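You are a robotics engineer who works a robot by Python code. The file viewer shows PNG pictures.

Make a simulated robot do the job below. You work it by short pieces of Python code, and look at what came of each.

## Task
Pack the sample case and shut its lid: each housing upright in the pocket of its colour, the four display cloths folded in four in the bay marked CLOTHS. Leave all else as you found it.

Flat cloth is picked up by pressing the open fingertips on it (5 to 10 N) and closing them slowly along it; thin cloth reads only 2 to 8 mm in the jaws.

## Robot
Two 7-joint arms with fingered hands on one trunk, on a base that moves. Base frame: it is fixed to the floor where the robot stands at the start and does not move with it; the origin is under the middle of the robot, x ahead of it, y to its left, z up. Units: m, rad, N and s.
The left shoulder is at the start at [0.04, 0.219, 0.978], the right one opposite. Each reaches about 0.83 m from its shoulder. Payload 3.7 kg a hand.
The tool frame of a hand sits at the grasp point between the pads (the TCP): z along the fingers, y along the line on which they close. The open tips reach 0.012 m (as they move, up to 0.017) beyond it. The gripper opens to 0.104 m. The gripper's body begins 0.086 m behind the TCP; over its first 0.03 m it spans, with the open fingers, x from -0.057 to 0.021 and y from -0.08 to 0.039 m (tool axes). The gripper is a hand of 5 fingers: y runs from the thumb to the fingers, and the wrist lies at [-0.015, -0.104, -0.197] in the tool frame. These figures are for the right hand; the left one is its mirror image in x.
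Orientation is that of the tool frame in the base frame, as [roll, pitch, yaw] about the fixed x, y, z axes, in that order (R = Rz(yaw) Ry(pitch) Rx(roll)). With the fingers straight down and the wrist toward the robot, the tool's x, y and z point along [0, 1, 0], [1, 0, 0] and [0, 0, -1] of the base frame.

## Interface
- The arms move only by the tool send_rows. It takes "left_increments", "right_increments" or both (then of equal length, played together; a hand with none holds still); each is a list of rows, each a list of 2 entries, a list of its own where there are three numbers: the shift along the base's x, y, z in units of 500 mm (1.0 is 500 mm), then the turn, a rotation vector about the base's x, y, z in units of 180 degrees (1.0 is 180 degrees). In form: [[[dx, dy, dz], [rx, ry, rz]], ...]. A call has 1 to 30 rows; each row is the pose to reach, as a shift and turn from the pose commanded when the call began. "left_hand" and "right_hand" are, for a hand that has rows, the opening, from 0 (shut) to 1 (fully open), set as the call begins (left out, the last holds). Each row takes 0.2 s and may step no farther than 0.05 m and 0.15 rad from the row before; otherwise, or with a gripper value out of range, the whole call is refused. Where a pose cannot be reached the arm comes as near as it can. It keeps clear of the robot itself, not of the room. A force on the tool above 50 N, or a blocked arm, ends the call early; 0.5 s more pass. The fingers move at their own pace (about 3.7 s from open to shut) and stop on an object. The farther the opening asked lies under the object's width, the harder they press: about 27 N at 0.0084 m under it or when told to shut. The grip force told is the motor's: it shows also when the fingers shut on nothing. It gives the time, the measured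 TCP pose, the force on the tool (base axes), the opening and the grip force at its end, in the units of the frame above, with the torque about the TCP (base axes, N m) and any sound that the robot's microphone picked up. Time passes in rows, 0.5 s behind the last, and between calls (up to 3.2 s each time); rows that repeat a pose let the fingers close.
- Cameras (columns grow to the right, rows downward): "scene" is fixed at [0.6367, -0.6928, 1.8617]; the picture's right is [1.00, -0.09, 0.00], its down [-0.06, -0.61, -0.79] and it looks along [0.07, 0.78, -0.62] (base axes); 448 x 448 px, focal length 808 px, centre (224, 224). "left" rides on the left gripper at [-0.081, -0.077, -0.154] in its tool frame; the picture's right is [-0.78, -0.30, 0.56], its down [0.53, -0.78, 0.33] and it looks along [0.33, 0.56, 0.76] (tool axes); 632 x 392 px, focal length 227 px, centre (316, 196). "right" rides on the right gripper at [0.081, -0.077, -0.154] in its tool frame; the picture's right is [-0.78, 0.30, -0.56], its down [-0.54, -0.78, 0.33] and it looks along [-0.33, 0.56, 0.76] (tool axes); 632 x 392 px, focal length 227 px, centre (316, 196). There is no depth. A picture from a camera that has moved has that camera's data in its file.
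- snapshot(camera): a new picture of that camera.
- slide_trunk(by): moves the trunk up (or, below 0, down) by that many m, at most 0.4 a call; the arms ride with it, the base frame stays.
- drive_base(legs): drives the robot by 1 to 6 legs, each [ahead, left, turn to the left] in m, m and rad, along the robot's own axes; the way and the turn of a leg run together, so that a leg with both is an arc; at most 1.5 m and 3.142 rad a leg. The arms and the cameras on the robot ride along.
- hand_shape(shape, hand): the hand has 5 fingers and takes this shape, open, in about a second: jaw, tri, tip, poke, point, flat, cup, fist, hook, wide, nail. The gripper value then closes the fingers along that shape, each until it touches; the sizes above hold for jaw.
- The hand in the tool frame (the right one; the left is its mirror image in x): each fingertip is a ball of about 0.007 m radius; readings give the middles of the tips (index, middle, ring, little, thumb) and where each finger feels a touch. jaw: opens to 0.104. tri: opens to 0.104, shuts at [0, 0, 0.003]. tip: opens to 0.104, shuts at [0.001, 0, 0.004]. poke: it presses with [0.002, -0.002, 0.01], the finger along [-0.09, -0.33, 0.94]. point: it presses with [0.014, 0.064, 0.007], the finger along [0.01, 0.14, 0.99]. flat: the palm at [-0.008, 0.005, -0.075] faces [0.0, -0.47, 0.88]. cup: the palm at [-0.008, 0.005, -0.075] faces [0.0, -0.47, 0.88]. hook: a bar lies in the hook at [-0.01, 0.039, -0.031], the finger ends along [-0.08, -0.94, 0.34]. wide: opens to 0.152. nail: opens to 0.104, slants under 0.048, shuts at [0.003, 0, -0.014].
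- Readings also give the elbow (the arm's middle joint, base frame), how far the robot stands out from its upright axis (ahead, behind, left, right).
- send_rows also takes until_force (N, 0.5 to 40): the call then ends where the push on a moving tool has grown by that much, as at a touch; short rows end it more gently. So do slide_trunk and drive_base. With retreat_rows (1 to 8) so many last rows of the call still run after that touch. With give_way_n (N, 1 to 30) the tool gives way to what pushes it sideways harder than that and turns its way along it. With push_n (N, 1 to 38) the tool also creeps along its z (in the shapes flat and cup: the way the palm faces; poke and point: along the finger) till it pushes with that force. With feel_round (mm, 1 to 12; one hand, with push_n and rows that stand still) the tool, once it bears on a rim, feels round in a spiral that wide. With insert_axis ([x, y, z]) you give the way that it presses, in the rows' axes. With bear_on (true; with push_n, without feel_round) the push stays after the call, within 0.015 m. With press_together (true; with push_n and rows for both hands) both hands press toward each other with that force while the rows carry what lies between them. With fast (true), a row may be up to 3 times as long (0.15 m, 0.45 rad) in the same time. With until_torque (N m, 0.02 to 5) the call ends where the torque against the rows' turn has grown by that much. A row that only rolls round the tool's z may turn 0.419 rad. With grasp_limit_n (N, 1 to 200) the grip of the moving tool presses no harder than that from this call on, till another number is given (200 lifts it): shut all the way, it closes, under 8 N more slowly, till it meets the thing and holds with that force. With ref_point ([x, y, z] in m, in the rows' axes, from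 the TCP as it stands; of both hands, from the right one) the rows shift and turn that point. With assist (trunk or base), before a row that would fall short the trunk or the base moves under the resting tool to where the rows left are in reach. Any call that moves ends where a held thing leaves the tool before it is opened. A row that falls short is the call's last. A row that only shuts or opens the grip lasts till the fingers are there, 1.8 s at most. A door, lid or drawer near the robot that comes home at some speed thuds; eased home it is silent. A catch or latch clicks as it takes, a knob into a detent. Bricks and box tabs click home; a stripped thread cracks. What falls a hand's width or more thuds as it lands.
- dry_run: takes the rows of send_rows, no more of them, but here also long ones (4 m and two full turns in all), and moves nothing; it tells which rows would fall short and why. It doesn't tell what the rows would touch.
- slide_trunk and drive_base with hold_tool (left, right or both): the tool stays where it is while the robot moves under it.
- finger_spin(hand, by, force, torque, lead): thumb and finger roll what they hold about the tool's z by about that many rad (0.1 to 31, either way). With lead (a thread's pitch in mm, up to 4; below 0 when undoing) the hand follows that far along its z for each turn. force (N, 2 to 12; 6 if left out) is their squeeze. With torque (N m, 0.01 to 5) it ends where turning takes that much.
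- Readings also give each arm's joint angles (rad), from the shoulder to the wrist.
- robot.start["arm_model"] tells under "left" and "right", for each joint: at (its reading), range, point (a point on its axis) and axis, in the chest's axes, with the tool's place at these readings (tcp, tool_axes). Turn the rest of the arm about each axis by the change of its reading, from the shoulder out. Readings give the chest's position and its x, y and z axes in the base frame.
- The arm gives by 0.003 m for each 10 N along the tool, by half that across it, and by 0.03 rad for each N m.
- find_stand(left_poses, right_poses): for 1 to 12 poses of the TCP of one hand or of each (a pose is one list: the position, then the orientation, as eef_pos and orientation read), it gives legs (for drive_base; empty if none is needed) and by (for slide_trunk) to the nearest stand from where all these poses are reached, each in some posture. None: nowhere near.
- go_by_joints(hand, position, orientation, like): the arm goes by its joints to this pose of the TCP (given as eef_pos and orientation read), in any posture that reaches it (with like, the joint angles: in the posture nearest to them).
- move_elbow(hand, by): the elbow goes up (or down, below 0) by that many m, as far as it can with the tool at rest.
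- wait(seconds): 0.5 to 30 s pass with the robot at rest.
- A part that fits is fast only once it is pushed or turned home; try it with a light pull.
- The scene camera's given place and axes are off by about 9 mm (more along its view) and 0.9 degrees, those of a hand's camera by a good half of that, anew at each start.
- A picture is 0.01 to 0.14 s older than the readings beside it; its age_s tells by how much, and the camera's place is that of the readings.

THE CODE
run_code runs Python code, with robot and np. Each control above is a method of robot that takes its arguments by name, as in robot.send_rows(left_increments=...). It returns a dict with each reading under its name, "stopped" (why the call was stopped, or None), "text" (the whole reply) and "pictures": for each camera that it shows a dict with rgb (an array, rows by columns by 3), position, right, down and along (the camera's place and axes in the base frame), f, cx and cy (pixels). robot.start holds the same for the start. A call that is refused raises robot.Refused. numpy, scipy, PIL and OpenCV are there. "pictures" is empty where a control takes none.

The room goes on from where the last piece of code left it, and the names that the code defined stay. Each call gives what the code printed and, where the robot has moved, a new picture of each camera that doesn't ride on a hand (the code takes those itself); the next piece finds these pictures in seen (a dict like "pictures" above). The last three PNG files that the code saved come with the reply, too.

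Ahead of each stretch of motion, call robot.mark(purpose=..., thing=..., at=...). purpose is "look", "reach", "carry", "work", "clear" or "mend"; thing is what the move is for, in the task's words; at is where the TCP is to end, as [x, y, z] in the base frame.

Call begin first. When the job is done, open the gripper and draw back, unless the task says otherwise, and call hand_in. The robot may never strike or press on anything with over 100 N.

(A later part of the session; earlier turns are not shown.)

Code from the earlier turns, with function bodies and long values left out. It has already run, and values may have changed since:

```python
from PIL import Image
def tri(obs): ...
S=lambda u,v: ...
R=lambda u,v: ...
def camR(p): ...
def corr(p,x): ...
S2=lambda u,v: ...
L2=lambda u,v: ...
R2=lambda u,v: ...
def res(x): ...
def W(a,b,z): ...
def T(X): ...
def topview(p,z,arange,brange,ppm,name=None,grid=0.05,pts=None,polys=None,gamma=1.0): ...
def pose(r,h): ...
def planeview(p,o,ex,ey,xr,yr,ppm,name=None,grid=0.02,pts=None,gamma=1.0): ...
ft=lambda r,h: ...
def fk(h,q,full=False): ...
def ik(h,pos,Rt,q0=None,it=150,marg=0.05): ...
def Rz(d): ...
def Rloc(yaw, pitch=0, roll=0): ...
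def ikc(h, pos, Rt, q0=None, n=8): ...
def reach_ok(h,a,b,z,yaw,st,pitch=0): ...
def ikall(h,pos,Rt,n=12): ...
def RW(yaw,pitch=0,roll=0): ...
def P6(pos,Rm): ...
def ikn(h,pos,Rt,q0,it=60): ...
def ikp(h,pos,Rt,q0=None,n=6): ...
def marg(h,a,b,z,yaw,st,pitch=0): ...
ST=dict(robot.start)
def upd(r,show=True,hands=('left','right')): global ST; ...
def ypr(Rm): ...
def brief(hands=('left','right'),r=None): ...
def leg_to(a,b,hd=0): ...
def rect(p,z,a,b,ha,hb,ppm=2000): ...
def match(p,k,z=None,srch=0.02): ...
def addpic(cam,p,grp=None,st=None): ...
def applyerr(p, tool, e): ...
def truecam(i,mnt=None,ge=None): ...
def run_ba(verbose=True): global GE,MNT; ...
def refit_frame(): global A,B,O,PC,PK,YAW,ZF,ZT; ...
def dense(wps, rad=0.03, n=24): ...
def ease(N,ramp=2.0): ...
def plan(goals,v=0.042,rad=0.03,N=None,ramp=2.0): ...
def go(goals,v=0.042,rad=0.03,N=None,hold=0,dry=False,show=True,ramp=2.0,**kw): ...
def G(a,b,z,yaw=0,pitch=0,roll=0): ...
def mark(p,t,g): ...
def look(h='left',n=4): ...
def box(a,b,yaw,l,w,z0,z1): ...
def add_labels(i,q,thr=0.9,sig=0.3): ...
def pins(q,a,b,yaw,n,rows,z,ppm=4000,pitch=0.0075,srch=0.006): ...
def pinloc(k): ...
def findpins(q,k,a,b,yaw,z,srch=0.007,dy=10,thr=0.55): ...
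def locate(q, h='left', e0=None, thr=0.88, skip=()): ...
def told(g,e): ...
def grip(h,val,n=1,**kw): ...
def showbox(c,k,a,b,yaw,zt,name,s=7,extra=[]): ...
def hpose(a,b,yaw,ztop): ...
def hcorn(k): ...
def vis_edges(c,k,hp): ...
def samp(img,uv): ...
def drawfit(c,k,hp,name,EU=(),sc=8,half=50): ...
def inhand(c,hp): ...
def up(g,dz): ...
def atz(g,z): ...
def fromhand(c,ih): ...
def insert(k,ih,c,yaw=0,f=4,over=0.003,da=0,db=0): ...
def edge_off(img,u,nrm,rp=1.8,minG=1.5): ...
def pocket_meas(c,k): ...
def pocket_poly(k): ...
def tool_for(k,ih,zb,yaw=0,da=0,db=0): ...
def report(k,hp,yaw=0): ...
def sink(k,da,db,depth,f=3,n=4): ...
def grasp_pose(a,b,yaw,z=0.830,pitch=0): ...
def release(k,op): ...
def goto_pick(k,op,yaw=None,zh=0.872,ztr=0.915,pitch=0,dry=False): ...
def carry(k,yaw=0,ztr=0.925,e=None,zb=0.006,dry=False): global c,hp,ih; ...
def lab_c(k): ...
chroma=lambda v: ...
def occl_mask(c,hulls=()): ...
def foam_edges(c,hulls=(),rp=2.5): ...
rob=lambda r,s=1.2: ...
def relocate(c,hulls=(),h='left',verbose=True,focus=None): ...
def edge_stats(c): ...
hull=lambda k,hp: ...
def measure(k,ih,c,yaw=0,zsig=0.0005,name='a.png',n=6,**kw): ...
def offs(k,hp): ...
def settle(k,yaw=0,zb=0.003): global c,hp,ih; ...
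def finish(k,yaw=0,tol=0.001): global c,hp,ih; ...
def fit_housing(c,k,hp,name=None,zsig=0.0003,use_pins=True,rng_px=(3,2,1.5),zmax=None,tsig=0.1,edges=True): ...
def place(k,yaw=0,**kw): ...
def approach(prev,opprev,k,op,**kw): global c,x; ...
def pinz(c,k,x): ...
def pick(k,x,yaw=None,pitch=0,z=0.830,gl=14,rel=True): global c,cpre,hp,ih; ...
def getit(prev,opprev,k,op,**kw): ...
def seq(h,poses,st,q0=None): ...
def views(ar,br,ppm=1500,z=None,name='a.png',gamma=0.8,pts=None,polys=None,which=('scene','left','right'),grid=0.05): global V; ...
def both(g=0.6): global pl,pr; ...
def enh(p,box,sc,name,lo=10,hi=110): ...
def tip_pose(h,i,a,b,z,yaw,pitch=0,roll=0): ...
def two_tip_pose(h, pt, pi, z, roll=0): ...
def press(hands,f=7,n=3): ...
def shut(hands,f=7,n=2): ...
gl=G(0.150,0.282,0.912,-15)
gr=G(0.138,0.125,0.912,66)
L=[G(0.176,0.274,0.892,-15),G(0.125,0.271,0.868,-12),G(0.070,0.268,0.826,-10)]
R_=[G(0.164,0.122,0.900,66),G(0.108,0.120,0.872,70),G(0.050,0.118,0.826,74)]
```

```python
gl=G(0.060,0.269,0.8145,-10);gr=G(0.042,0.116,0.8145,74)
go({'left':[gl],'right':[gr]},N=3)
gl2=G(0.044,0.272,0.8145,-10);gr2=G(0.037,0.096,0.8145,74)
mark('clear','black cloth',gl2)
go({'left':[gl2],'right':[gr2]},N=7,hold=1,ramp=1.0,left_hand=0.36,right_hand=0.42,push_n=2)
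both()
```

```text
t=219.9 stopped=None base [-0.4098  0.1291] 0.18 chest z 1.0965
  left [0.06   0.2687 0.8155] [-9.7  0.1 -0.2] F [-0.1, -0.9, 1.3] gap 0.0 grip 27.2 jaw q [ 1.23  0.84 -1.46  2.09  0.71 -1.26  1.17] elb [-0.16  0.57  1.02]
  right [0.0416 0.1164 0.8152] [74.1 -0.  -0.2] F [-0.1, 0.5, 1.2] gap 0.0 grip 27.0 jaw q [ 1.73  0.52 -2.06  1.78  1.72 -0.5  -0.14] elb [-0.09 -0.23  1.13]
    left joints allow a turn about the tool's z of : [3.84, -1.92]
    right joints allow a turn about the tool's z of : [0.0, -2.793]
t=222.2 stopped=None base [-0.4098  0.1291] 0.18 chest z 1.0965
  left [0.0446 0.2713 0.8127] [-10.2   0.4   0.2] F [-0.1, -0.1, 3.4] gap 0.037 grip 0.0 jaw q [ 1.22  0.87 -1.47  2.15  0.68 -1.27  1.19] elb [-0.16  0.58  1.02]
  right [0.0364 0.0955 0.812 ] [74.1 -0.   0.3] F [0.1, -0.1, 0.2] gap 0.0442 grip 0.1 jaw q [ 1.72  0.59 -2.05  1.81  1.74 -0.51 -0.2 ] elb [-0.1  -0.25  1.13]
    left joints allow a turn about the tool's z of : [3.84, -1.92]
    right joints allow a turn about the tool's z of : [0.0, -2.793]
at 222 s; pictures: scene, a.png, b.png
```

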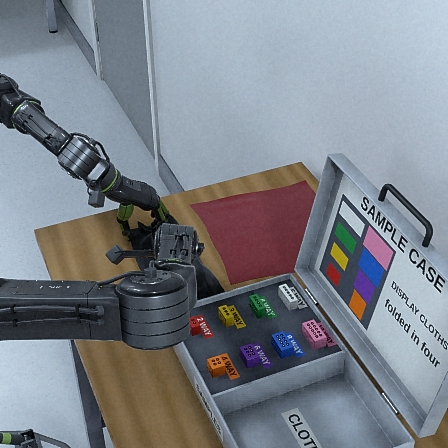

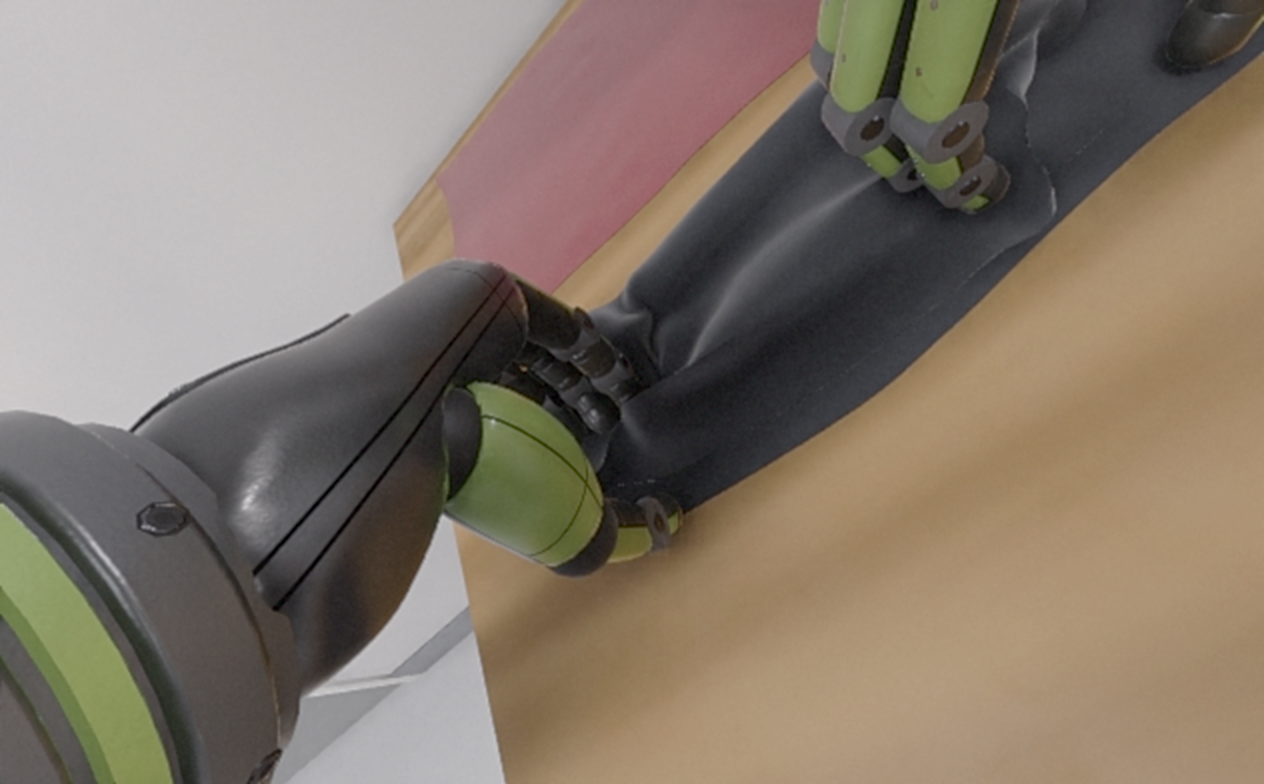

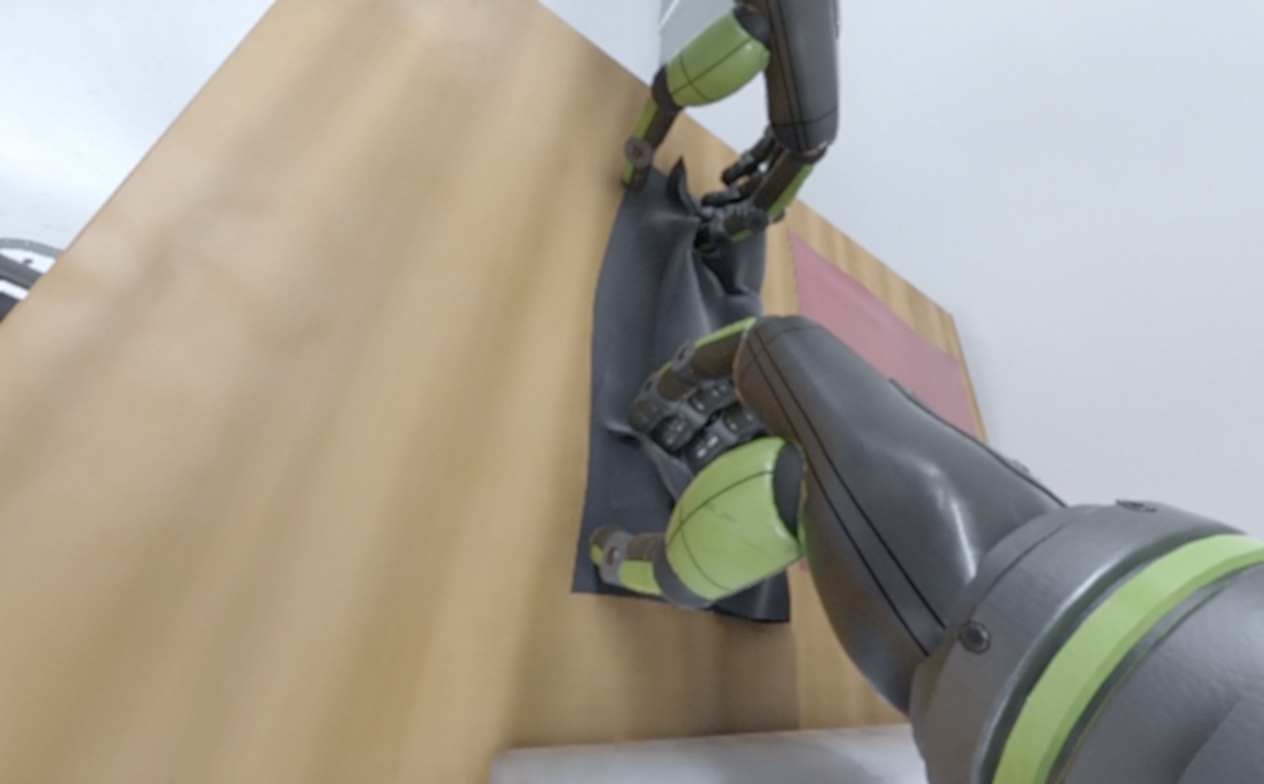

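```python
gl=G(0.03,0.37,0.93,-10);gr=G(0.06,0.15,0.90,85)
mark('clear','black cloth',gl)
go({'left':[up(pose(ST,'left'),0.04),gl],'right':[up(pose(ST,'right'),0.04),gr]},v=0.03,rad=0.02,right_hand=0.6)
both()
views((-0.05,0.22),(0.02,0.38),ppm=1600,name='c.png',gamma=0.6)
```

```text
t=224.3 stopped=None base [-0.4098  0.1291] 0.18 chest z 1.0945
  left [0.03   0.3714 0.9274] [-9.8 -0.3 -0.1] F [-0.4, -0.1, -0.6] gap 0.0374 grip 0.0 jaw q [ 1.44  1.21 -1.3   2.23  1.14 -1.29  0.88] elb [-0.24  0.64  1.08]
  right [0.0608 0.1512 0.8997] [85.1  0.   0.1] F [-0.2, -0.1, 0.0] gap 0.0616 grip 0.1 jaw q [ 1.76  0.44 -1.83  1.6   2.04 -0.8  -0.5 ] elb [-0.08 -0.21  1.15]
    left joints allow a turn about the tool's z of : [3.665, -2.443]
    right joints allow a turn about the tool's z of : [0.349, -2.269]
at 224 s; pictures: scene, a.png, b.png, c.png
```

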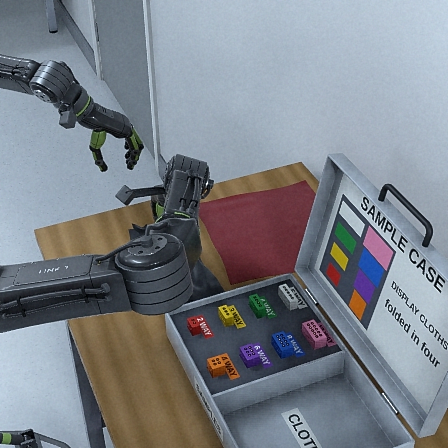

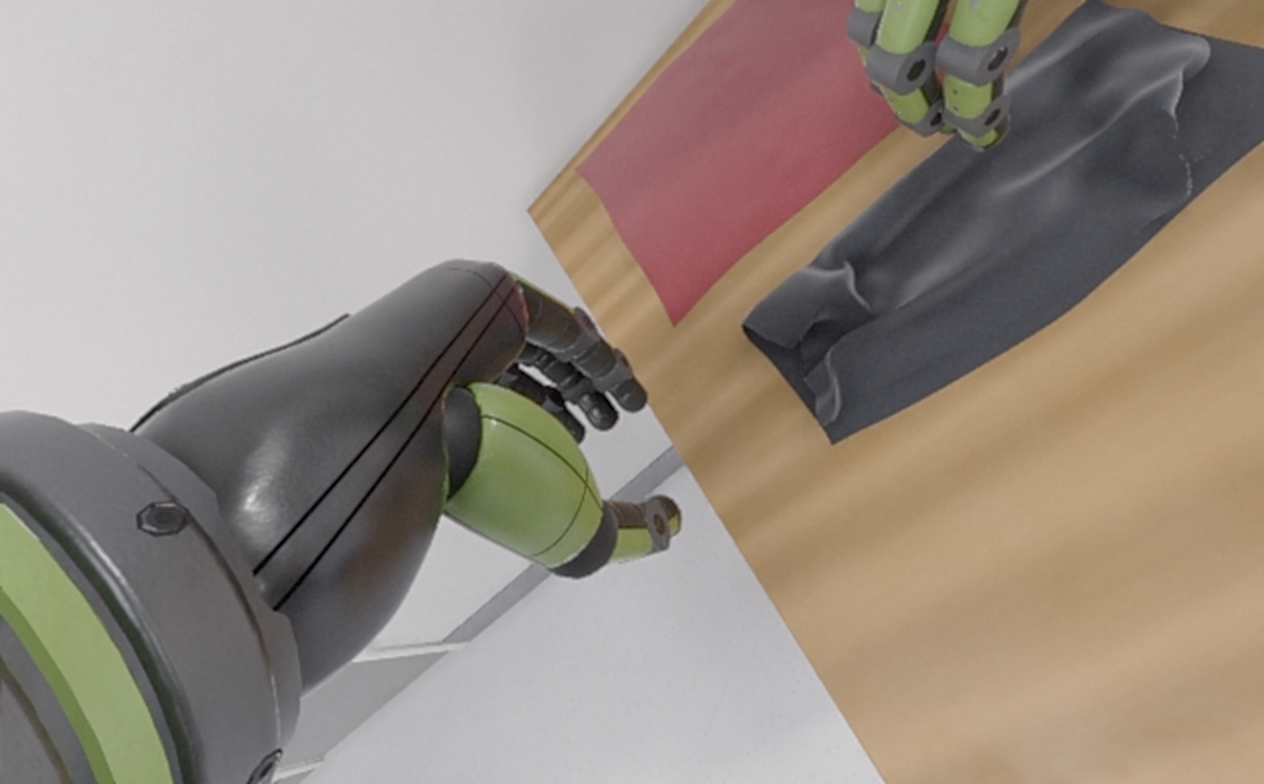

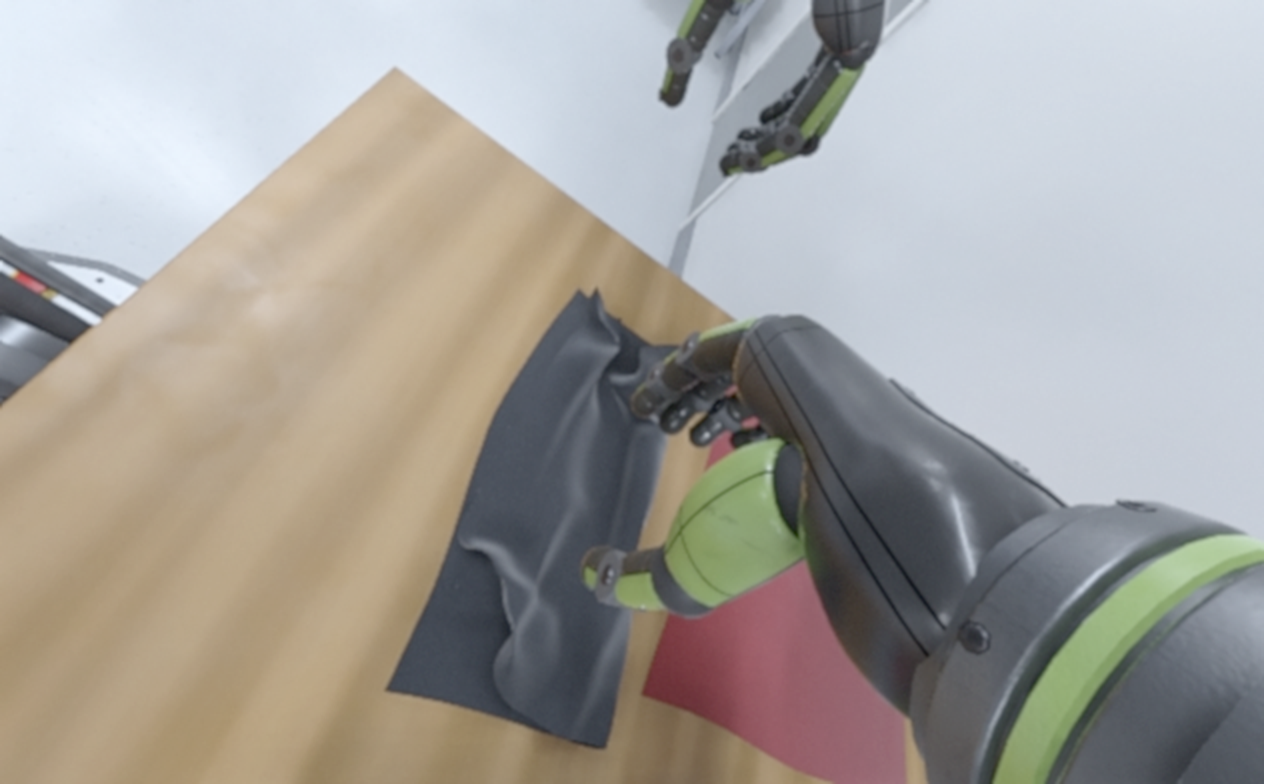

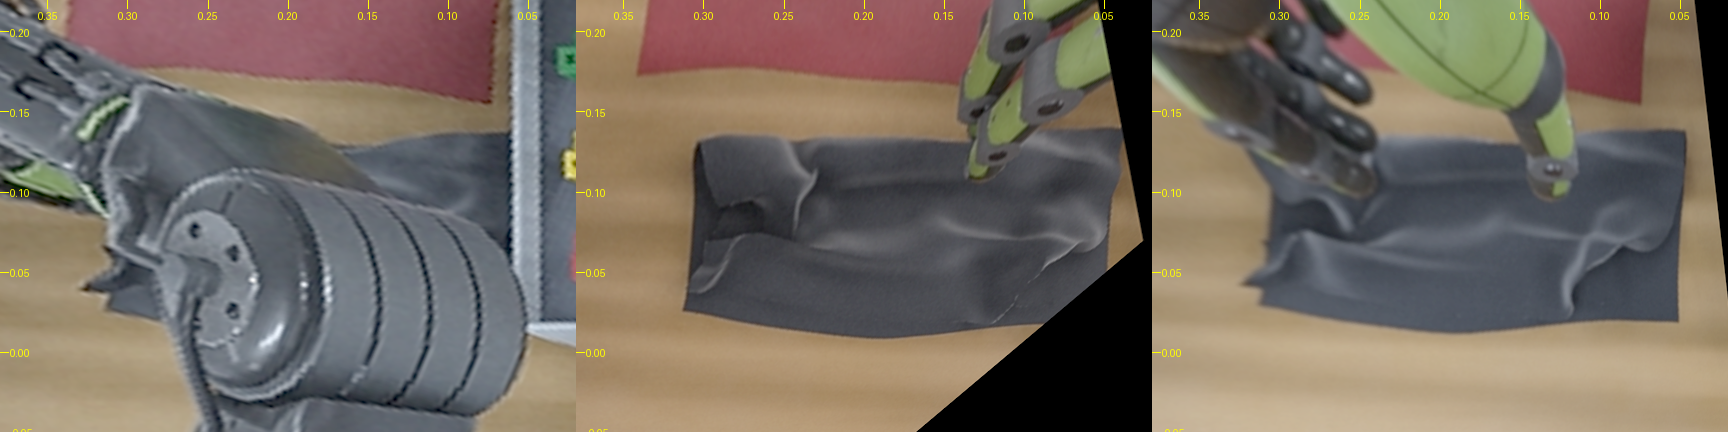

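```python
g=G(0.064,0.178,0.8155,90)
mark('reach','black cloth',g)
go({'right':[up(g,0.03),g]},v=0.03,right_hand=0.62)
print(np.round([T(x) for x in ft(ST,'right')],4))
press(['right'],7,3)
shut(['right'],7)
print(ST['right_fingertips'])
both()
```

```text
t=225.7 stopped=None base [-0.4098  0.1291] 0.18 chest z 1.0963
  right [0.0638 0.1779 0.8156] [90.2 -0.1  0. ] F [-0.1, 0.1, -0.1] gap 0.0634 grip 0.1 jaw q [ 1.57  0.33 -1.85  1.46  2.   -0.74 -0.67] elb [-0.06 -0.17  1.09]
    right joints allow a turn about the tool's z of : [0.349, -1.571]
[[0.0575 0.2171 0.8111]
 [0.0745 0.2176 0.8113]
 [0.0919 0.218  0.8153]
 [0.1071 0.2196 0.8277]
 [0.0637 0.1376 0.8124]]
t=226.8 stopped=None base [-0.4098  0.1291] 0.18 chest z 1.0967
  right [0.0642 0.1783 0.8108] [90.2  0.1 -0.2] F [-0.9, -0.6, 7.8] gap 0.0636 grip 0.1 jaw q [ 1.56  0.33 -1.84  1.45  1.99 -0.74 -0.67] elb [-0.06 -0.17  1.09]
    left_mean force : [-0.4, 0.3, -0.57]
    right_mean force : [-0.34, -0.21, 3.78]
    right joints allow a turn about the tool's z of : [0.349, -1.571]
t=230.7 stopped=None base [-0.4098  0.1291] 0.18 chest z 1.0967
  right [0.0651 0.178  0.8105] [90.2 -0.  -0.3] F [3.6, -5.5, 9.2] gap 0.0 grip 27.5 jaw q [ 1.56  0.33 -1.84  1.45  1.99 -0.74 -0.67] elb [-0.06 -0.17  1.09]
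    left_mean force : [-0.36, 0.29, -0.7]
    right_mean force : [0.38, -1.12, 6.34]
    right joints allow a turn about the tool's z of : [0.349, -1.571]
[[0.0067, -0.0006, 0.0034], [-0.0091, -0.0024, 0.0036], [-0.0273, 0.0001, 0.0007], [-0.0435, 0.0017, -0.0124], [0.0003, -0.0148, 0.001]]
at 232 s; pictures: scene, a.png, b.png
```

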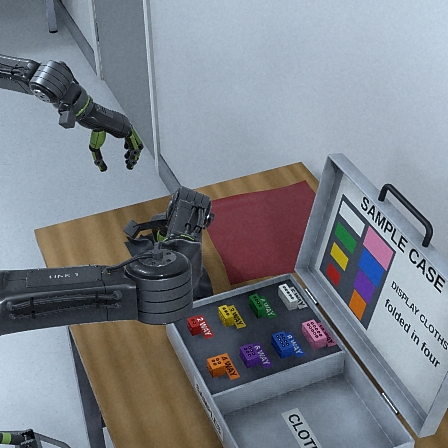

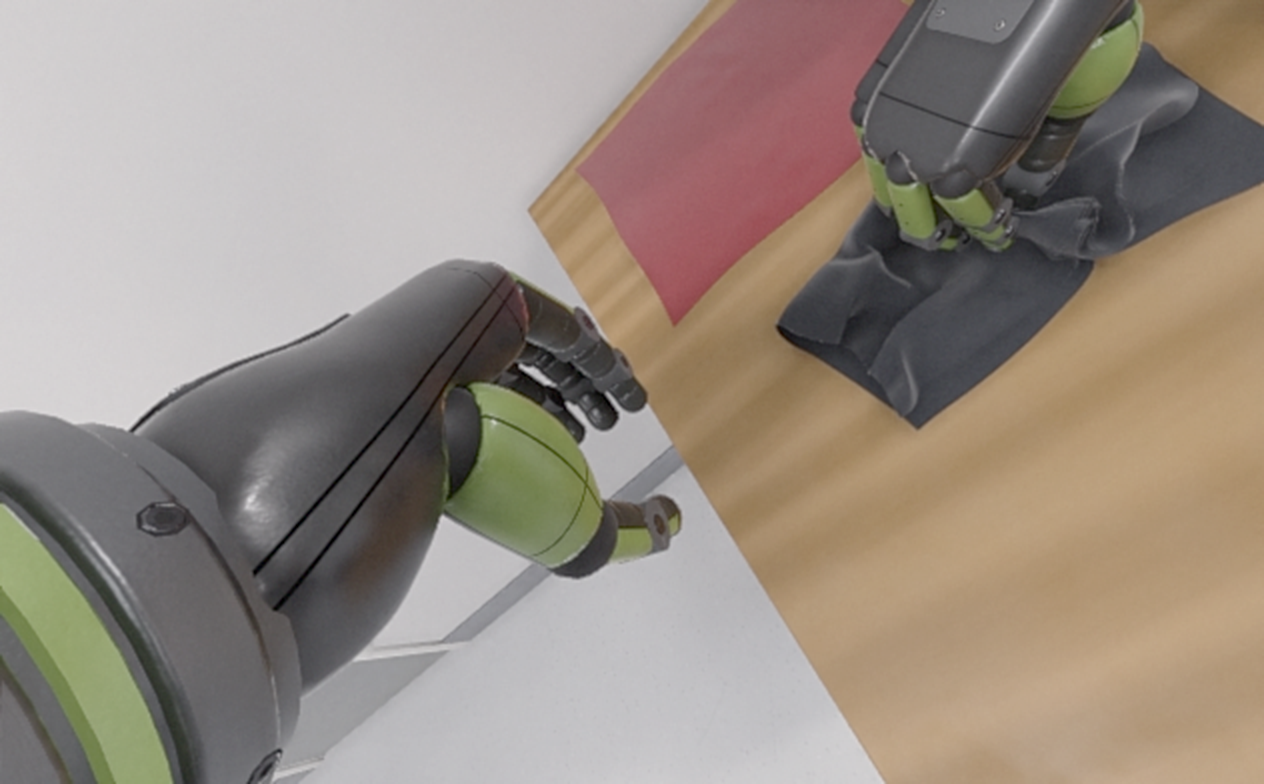

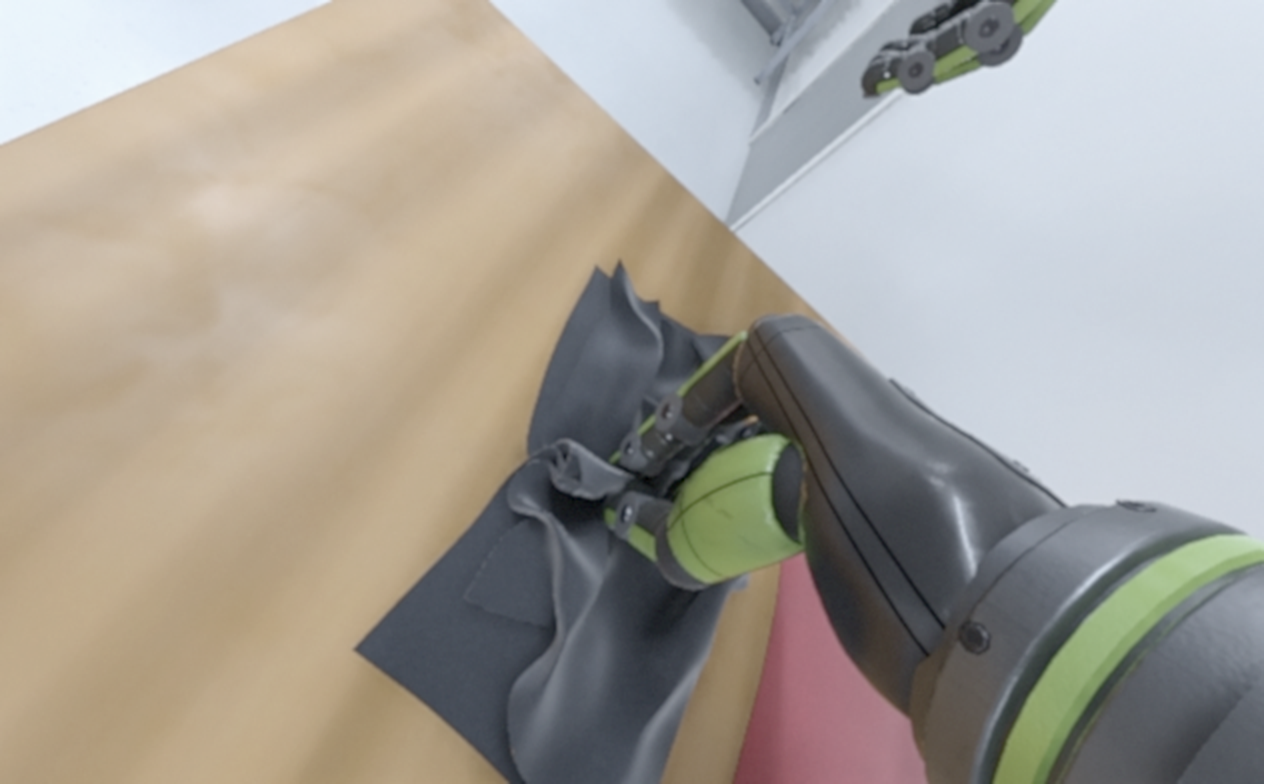

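```python
g=G(0.04,0.15,0.985,75)
mark('carry','black cloth',G(0.18,-0.305,0.84,0))
go({'right':[G(0.064,0.178,0.93,90),g]},v=0.025)
both()
print(ST['right_fingertips'])
Image.fromarray(look('scene',3)['rgb'].astype(np.uint8)).crop((60,120,320,380)).resize((1040,1040),Image.LANCZOS).save('c.png')
```

```text
t=234.4 stopped=None base [-0.4098  0.1292] 0.18 chest z 1.0971
  right [0.0387 0.1492 0.9812] [75.  -0.1  0. ] F [-0.2, -0.1, -0.3] gap 0.0 grip 27.7 jaw q [ 1.96  0.49 -1.81  1.74  1.99 -0.83 -0.15] elb [-0.1  -0.22  1.2 ]
    right joints allow a turn about the tool's z of : [2.618, -2.443]
[[0.0073, -0.0005, 0.0037], [-0.0109, -0.0017, 0.0037], [-0.0273, 0.0001, 0.0007], [-0.0435, 0.0017, -0.0124], [-0.0007, -0.0136, 0.0014]]
at 236 s; pictures: scene, a.png, b.png, c.png
```

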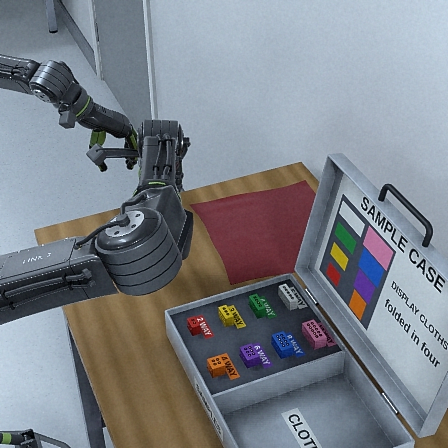

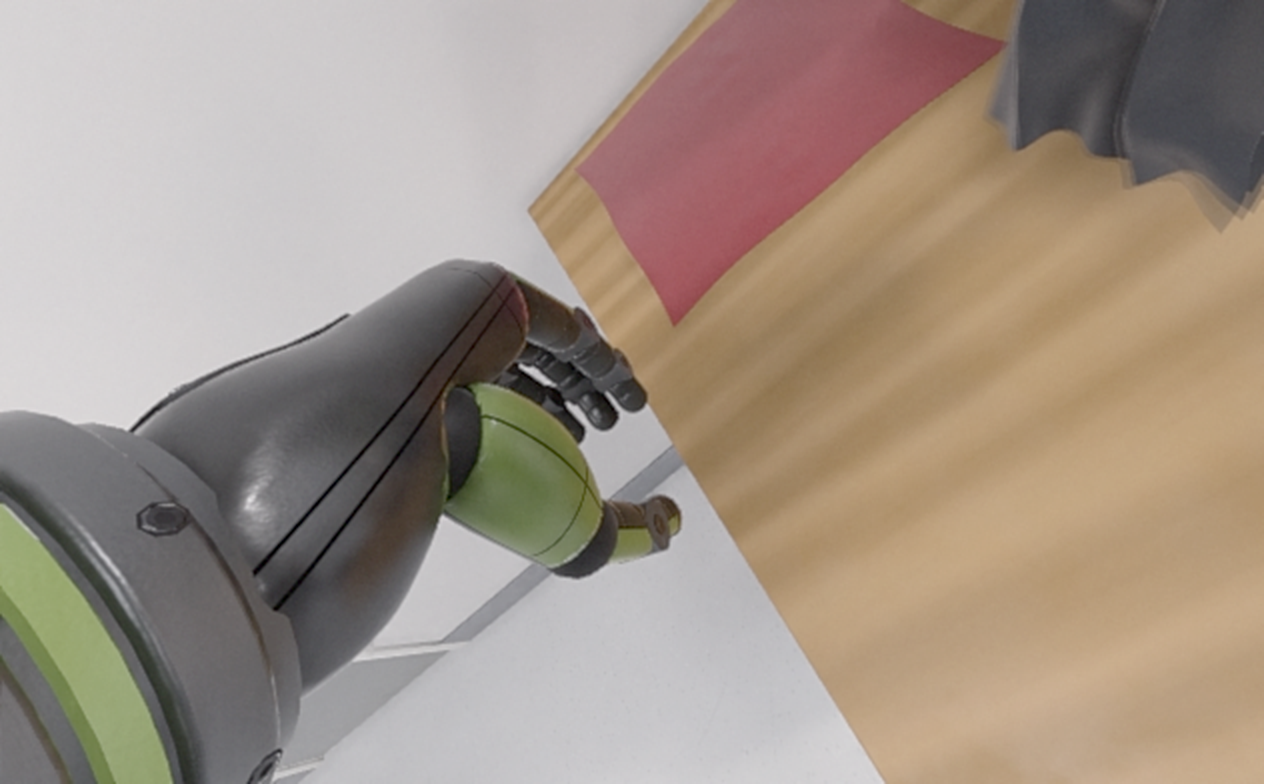

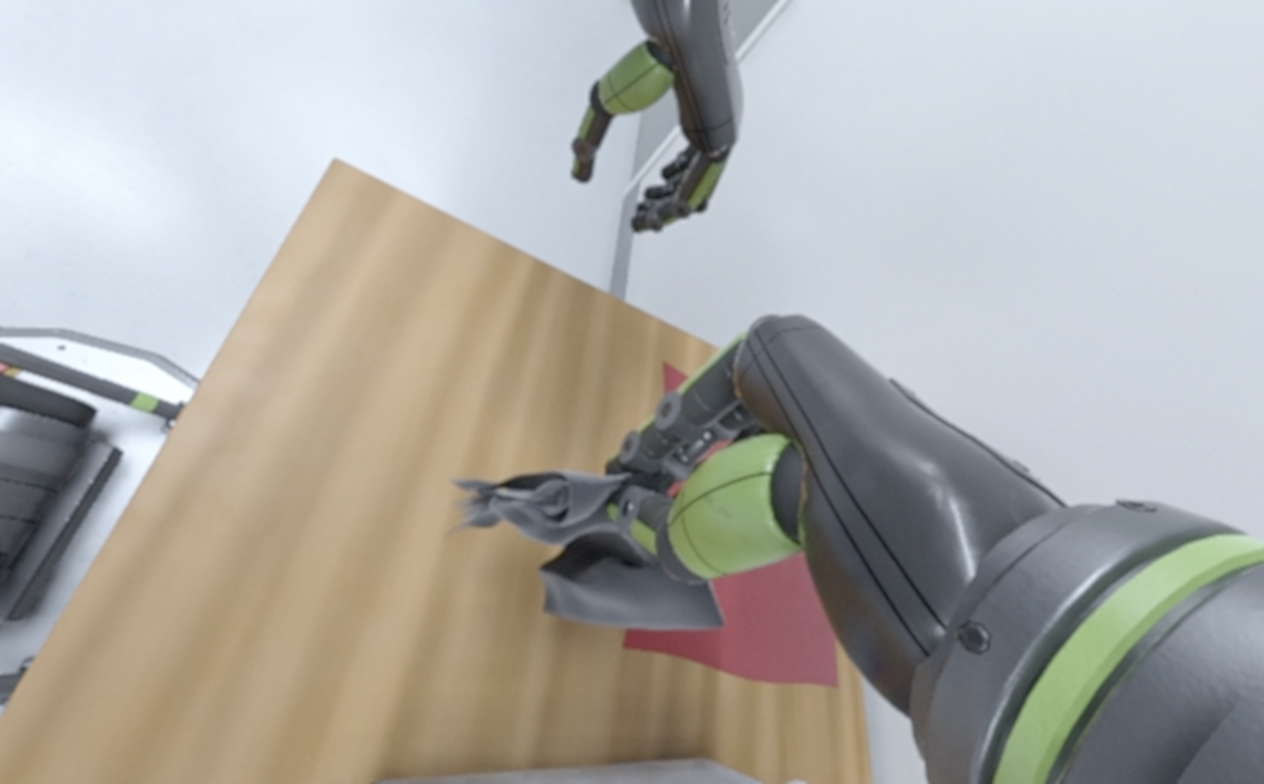

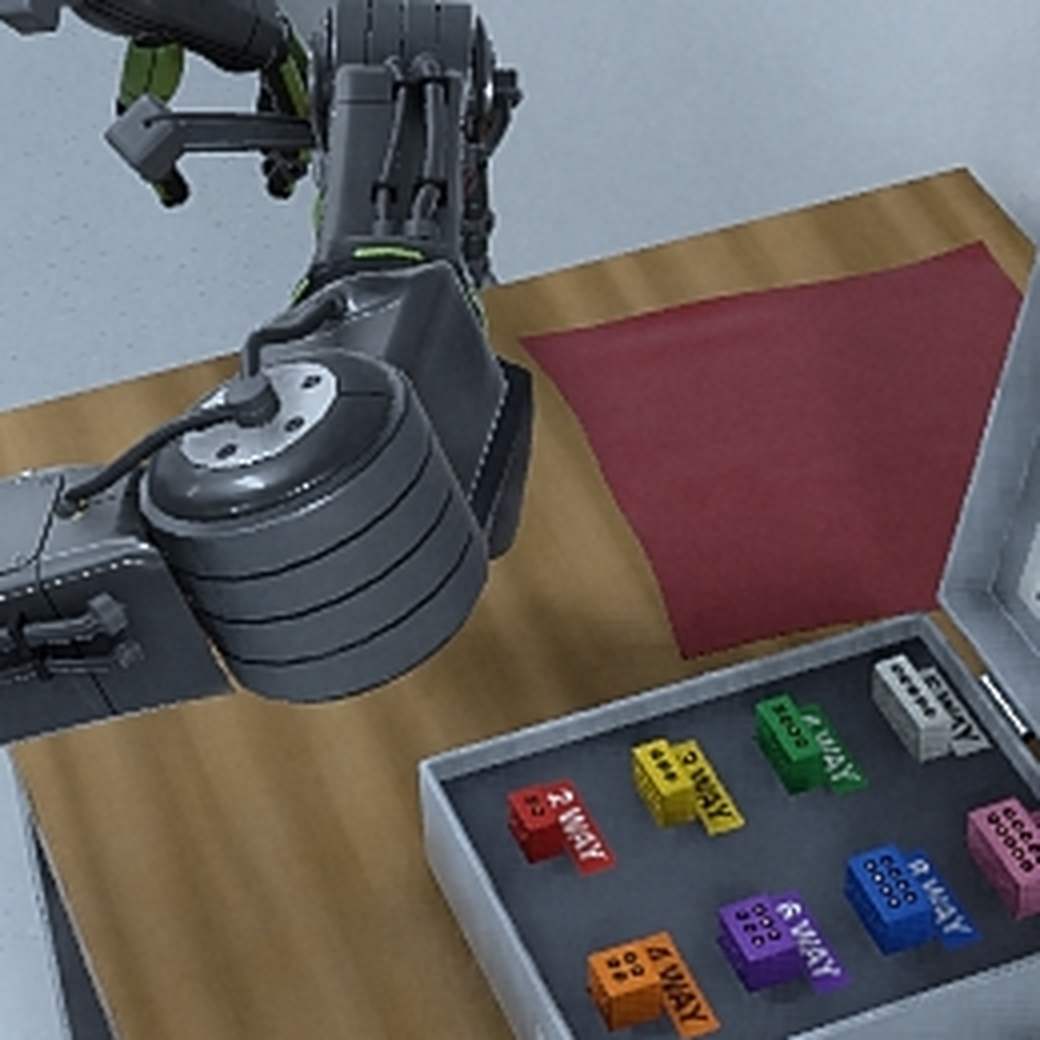

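```python
wp=[G(-0.045,0.03,0.99,50),G(-0.06,-0.17,0.975,15),G(-0.055,-0.30,0.945,0)]
go({'right':wp},v=0.04,rad=0.06,dry=True)
print(seq('right',[(-0.055,-0.30,0.945,0),(0.05,-0.30,0.92,0),(0.11,-0.30,0.875,0),(0.17,-0.30,0.835,0)],(-0.41,0.129,1.097)))
go({'right':wp},v=0.04,rad=0.06)
both()
Image.fromarray(look('scene',3)['rgb'].astype(np.uint8)).crop((100,188,360,448)).resize((1040,1040),Image.LANCZOS).save('c.png')
```

```text
15 rows: every row is in reach
right fingertips at the last pose, as now bent (base frame): [[0.665, 0.04, 0.943], [0.668, 0.022, 0.942], [0.675, 0.006, 0.945], [0.682, -0.008, 0.958], [0.655, 0.029, 0.944]]
 0.31(4) 0.61(4) 0.84(4) 1.10(3)
t=240.4 stopped=None base [-0.4098  0.1291] 0.18 chest z 1.0959
  right [-0.0541 -0.2992  0.9458] [-0.   0.3  0.1] F [-0.2, -0.1, -0.4] gap 0.0 grip 27.0 jaw q [ 2.41  1.89 -2.06  2.21  1.34 -1.37  0.36] elb [-0.42 -0.4   1.03]
    right joints allow a turn about the tool's z of : [2.443, -3.316]
at 241 s; pictures: scene, a.png, b.png, c.png
```

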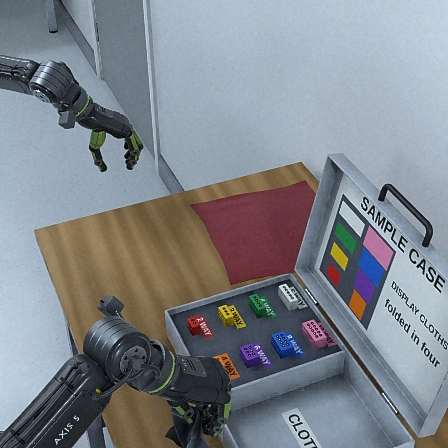

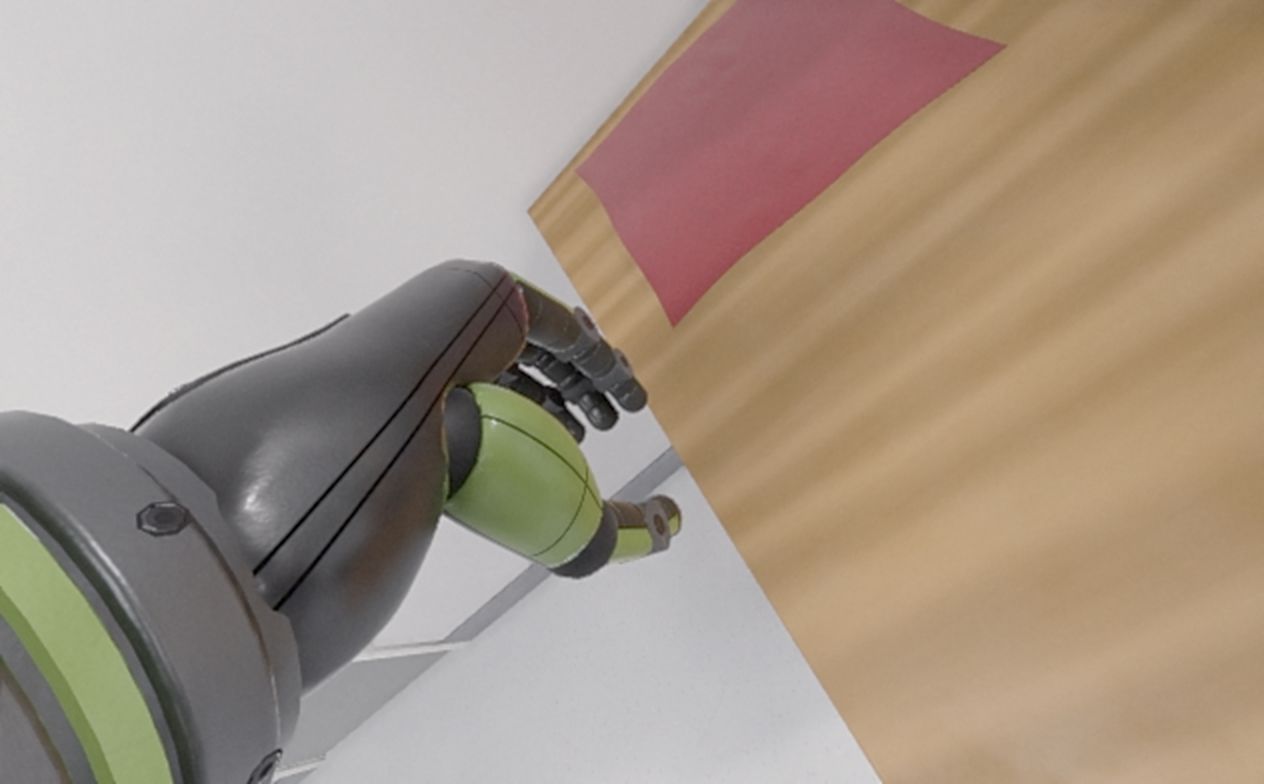

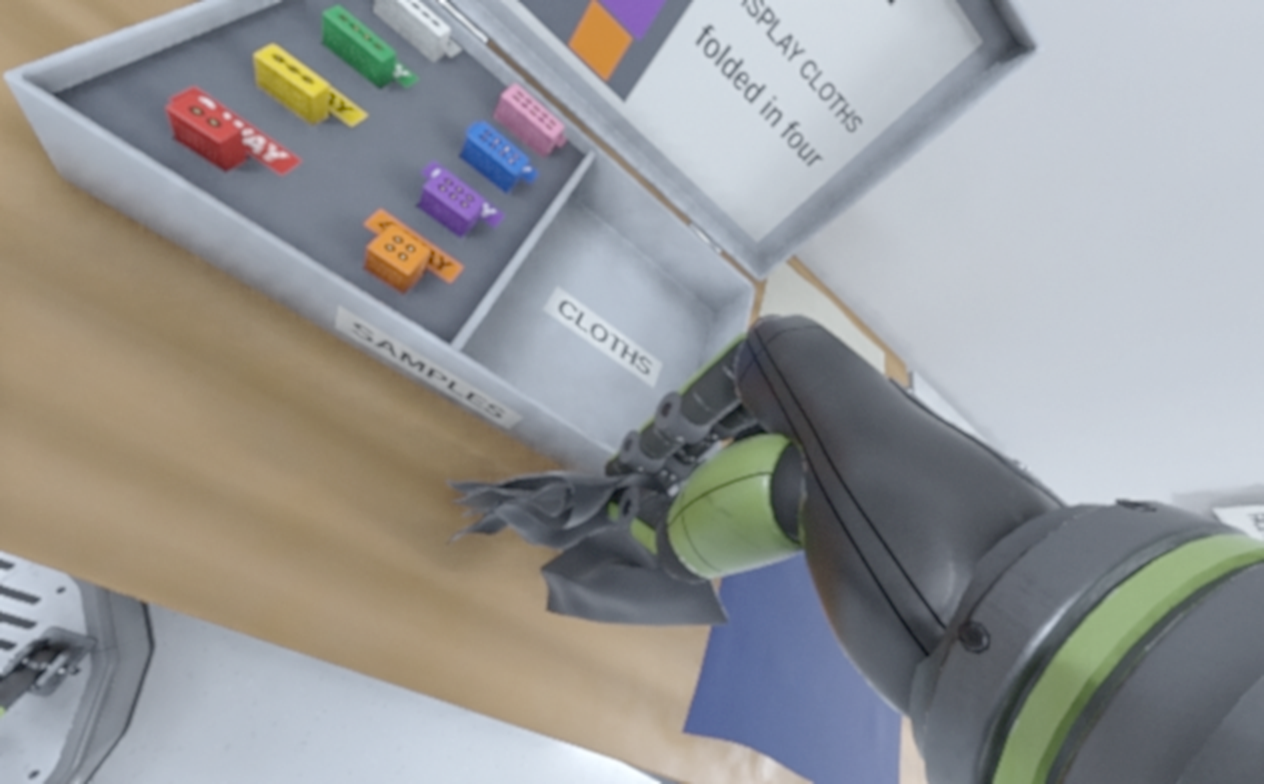

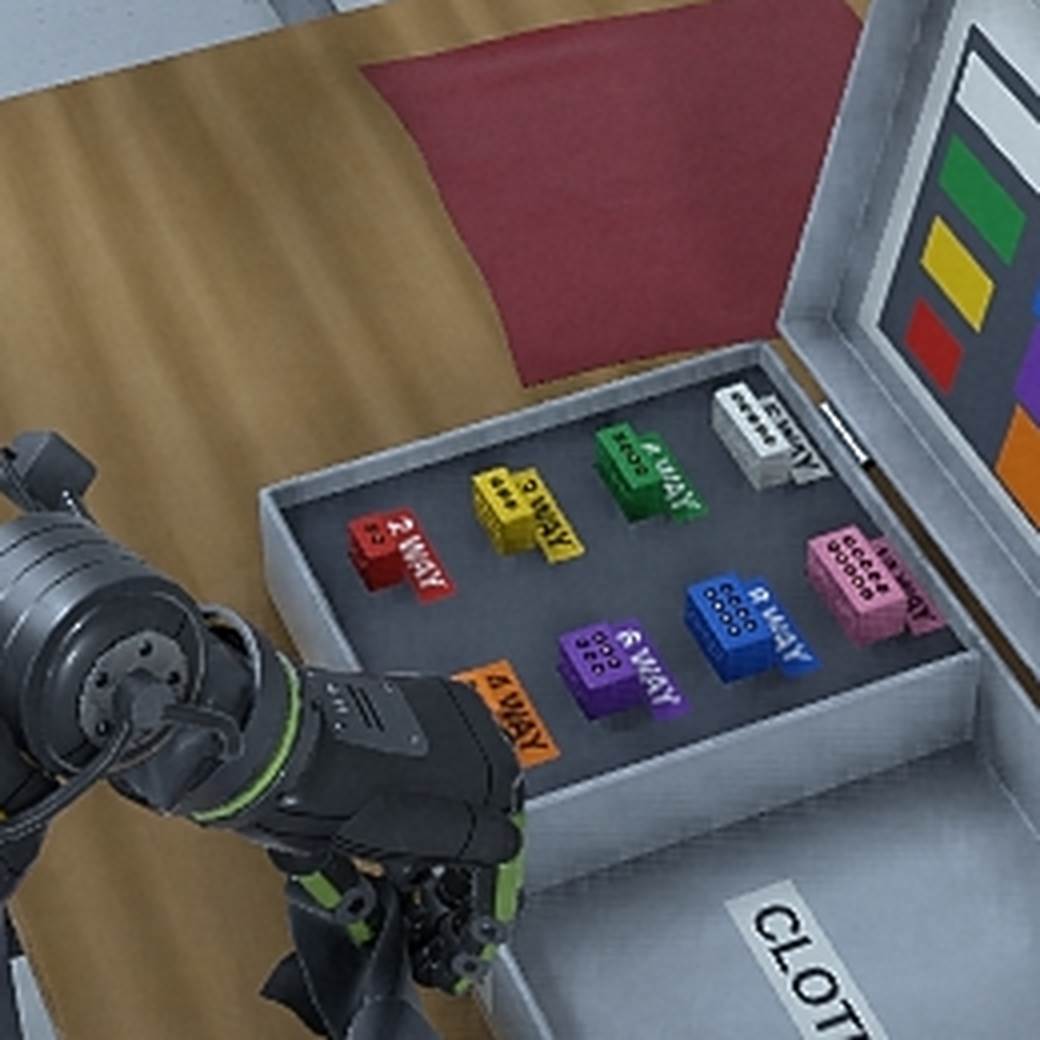

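```python
wp=[G(-0.01,-0.30,0.925,0),G(0.06,-0.30,0.905,0),G(0.125,-0.30,0.865,0),G(0.178,-0.30,0.835,0)]
go({'right':wp},v=0.022,rad=0.03)
both()
Image.fromarray(look('scene',3)['rgb'].astype(np.uint8)).crop((188,248,388,448)).resize((1000,1000),Image.LANCZOS).save('c.png')
```

```text
t=244.6 stopped=None base [-0.4098  0.1292] 0.18 chest z 1.0962
  right [ 0.1774 -0.2996  0.835 ] [-0.2 -0.2 -0.3] F [-0.2, -0.3, -0.1] gap 0.0 grip 26.7 jaw q [ 1.8   1.07 -2.13  1.37  1.5  -0.63  0.4 ] elb [-0.2  -0.36  1.12]
    right joints allow a turn about the tool's z of : [2.094, -1.047]
at 245 s; pictures: scene, a.png, b.png, c.png
```

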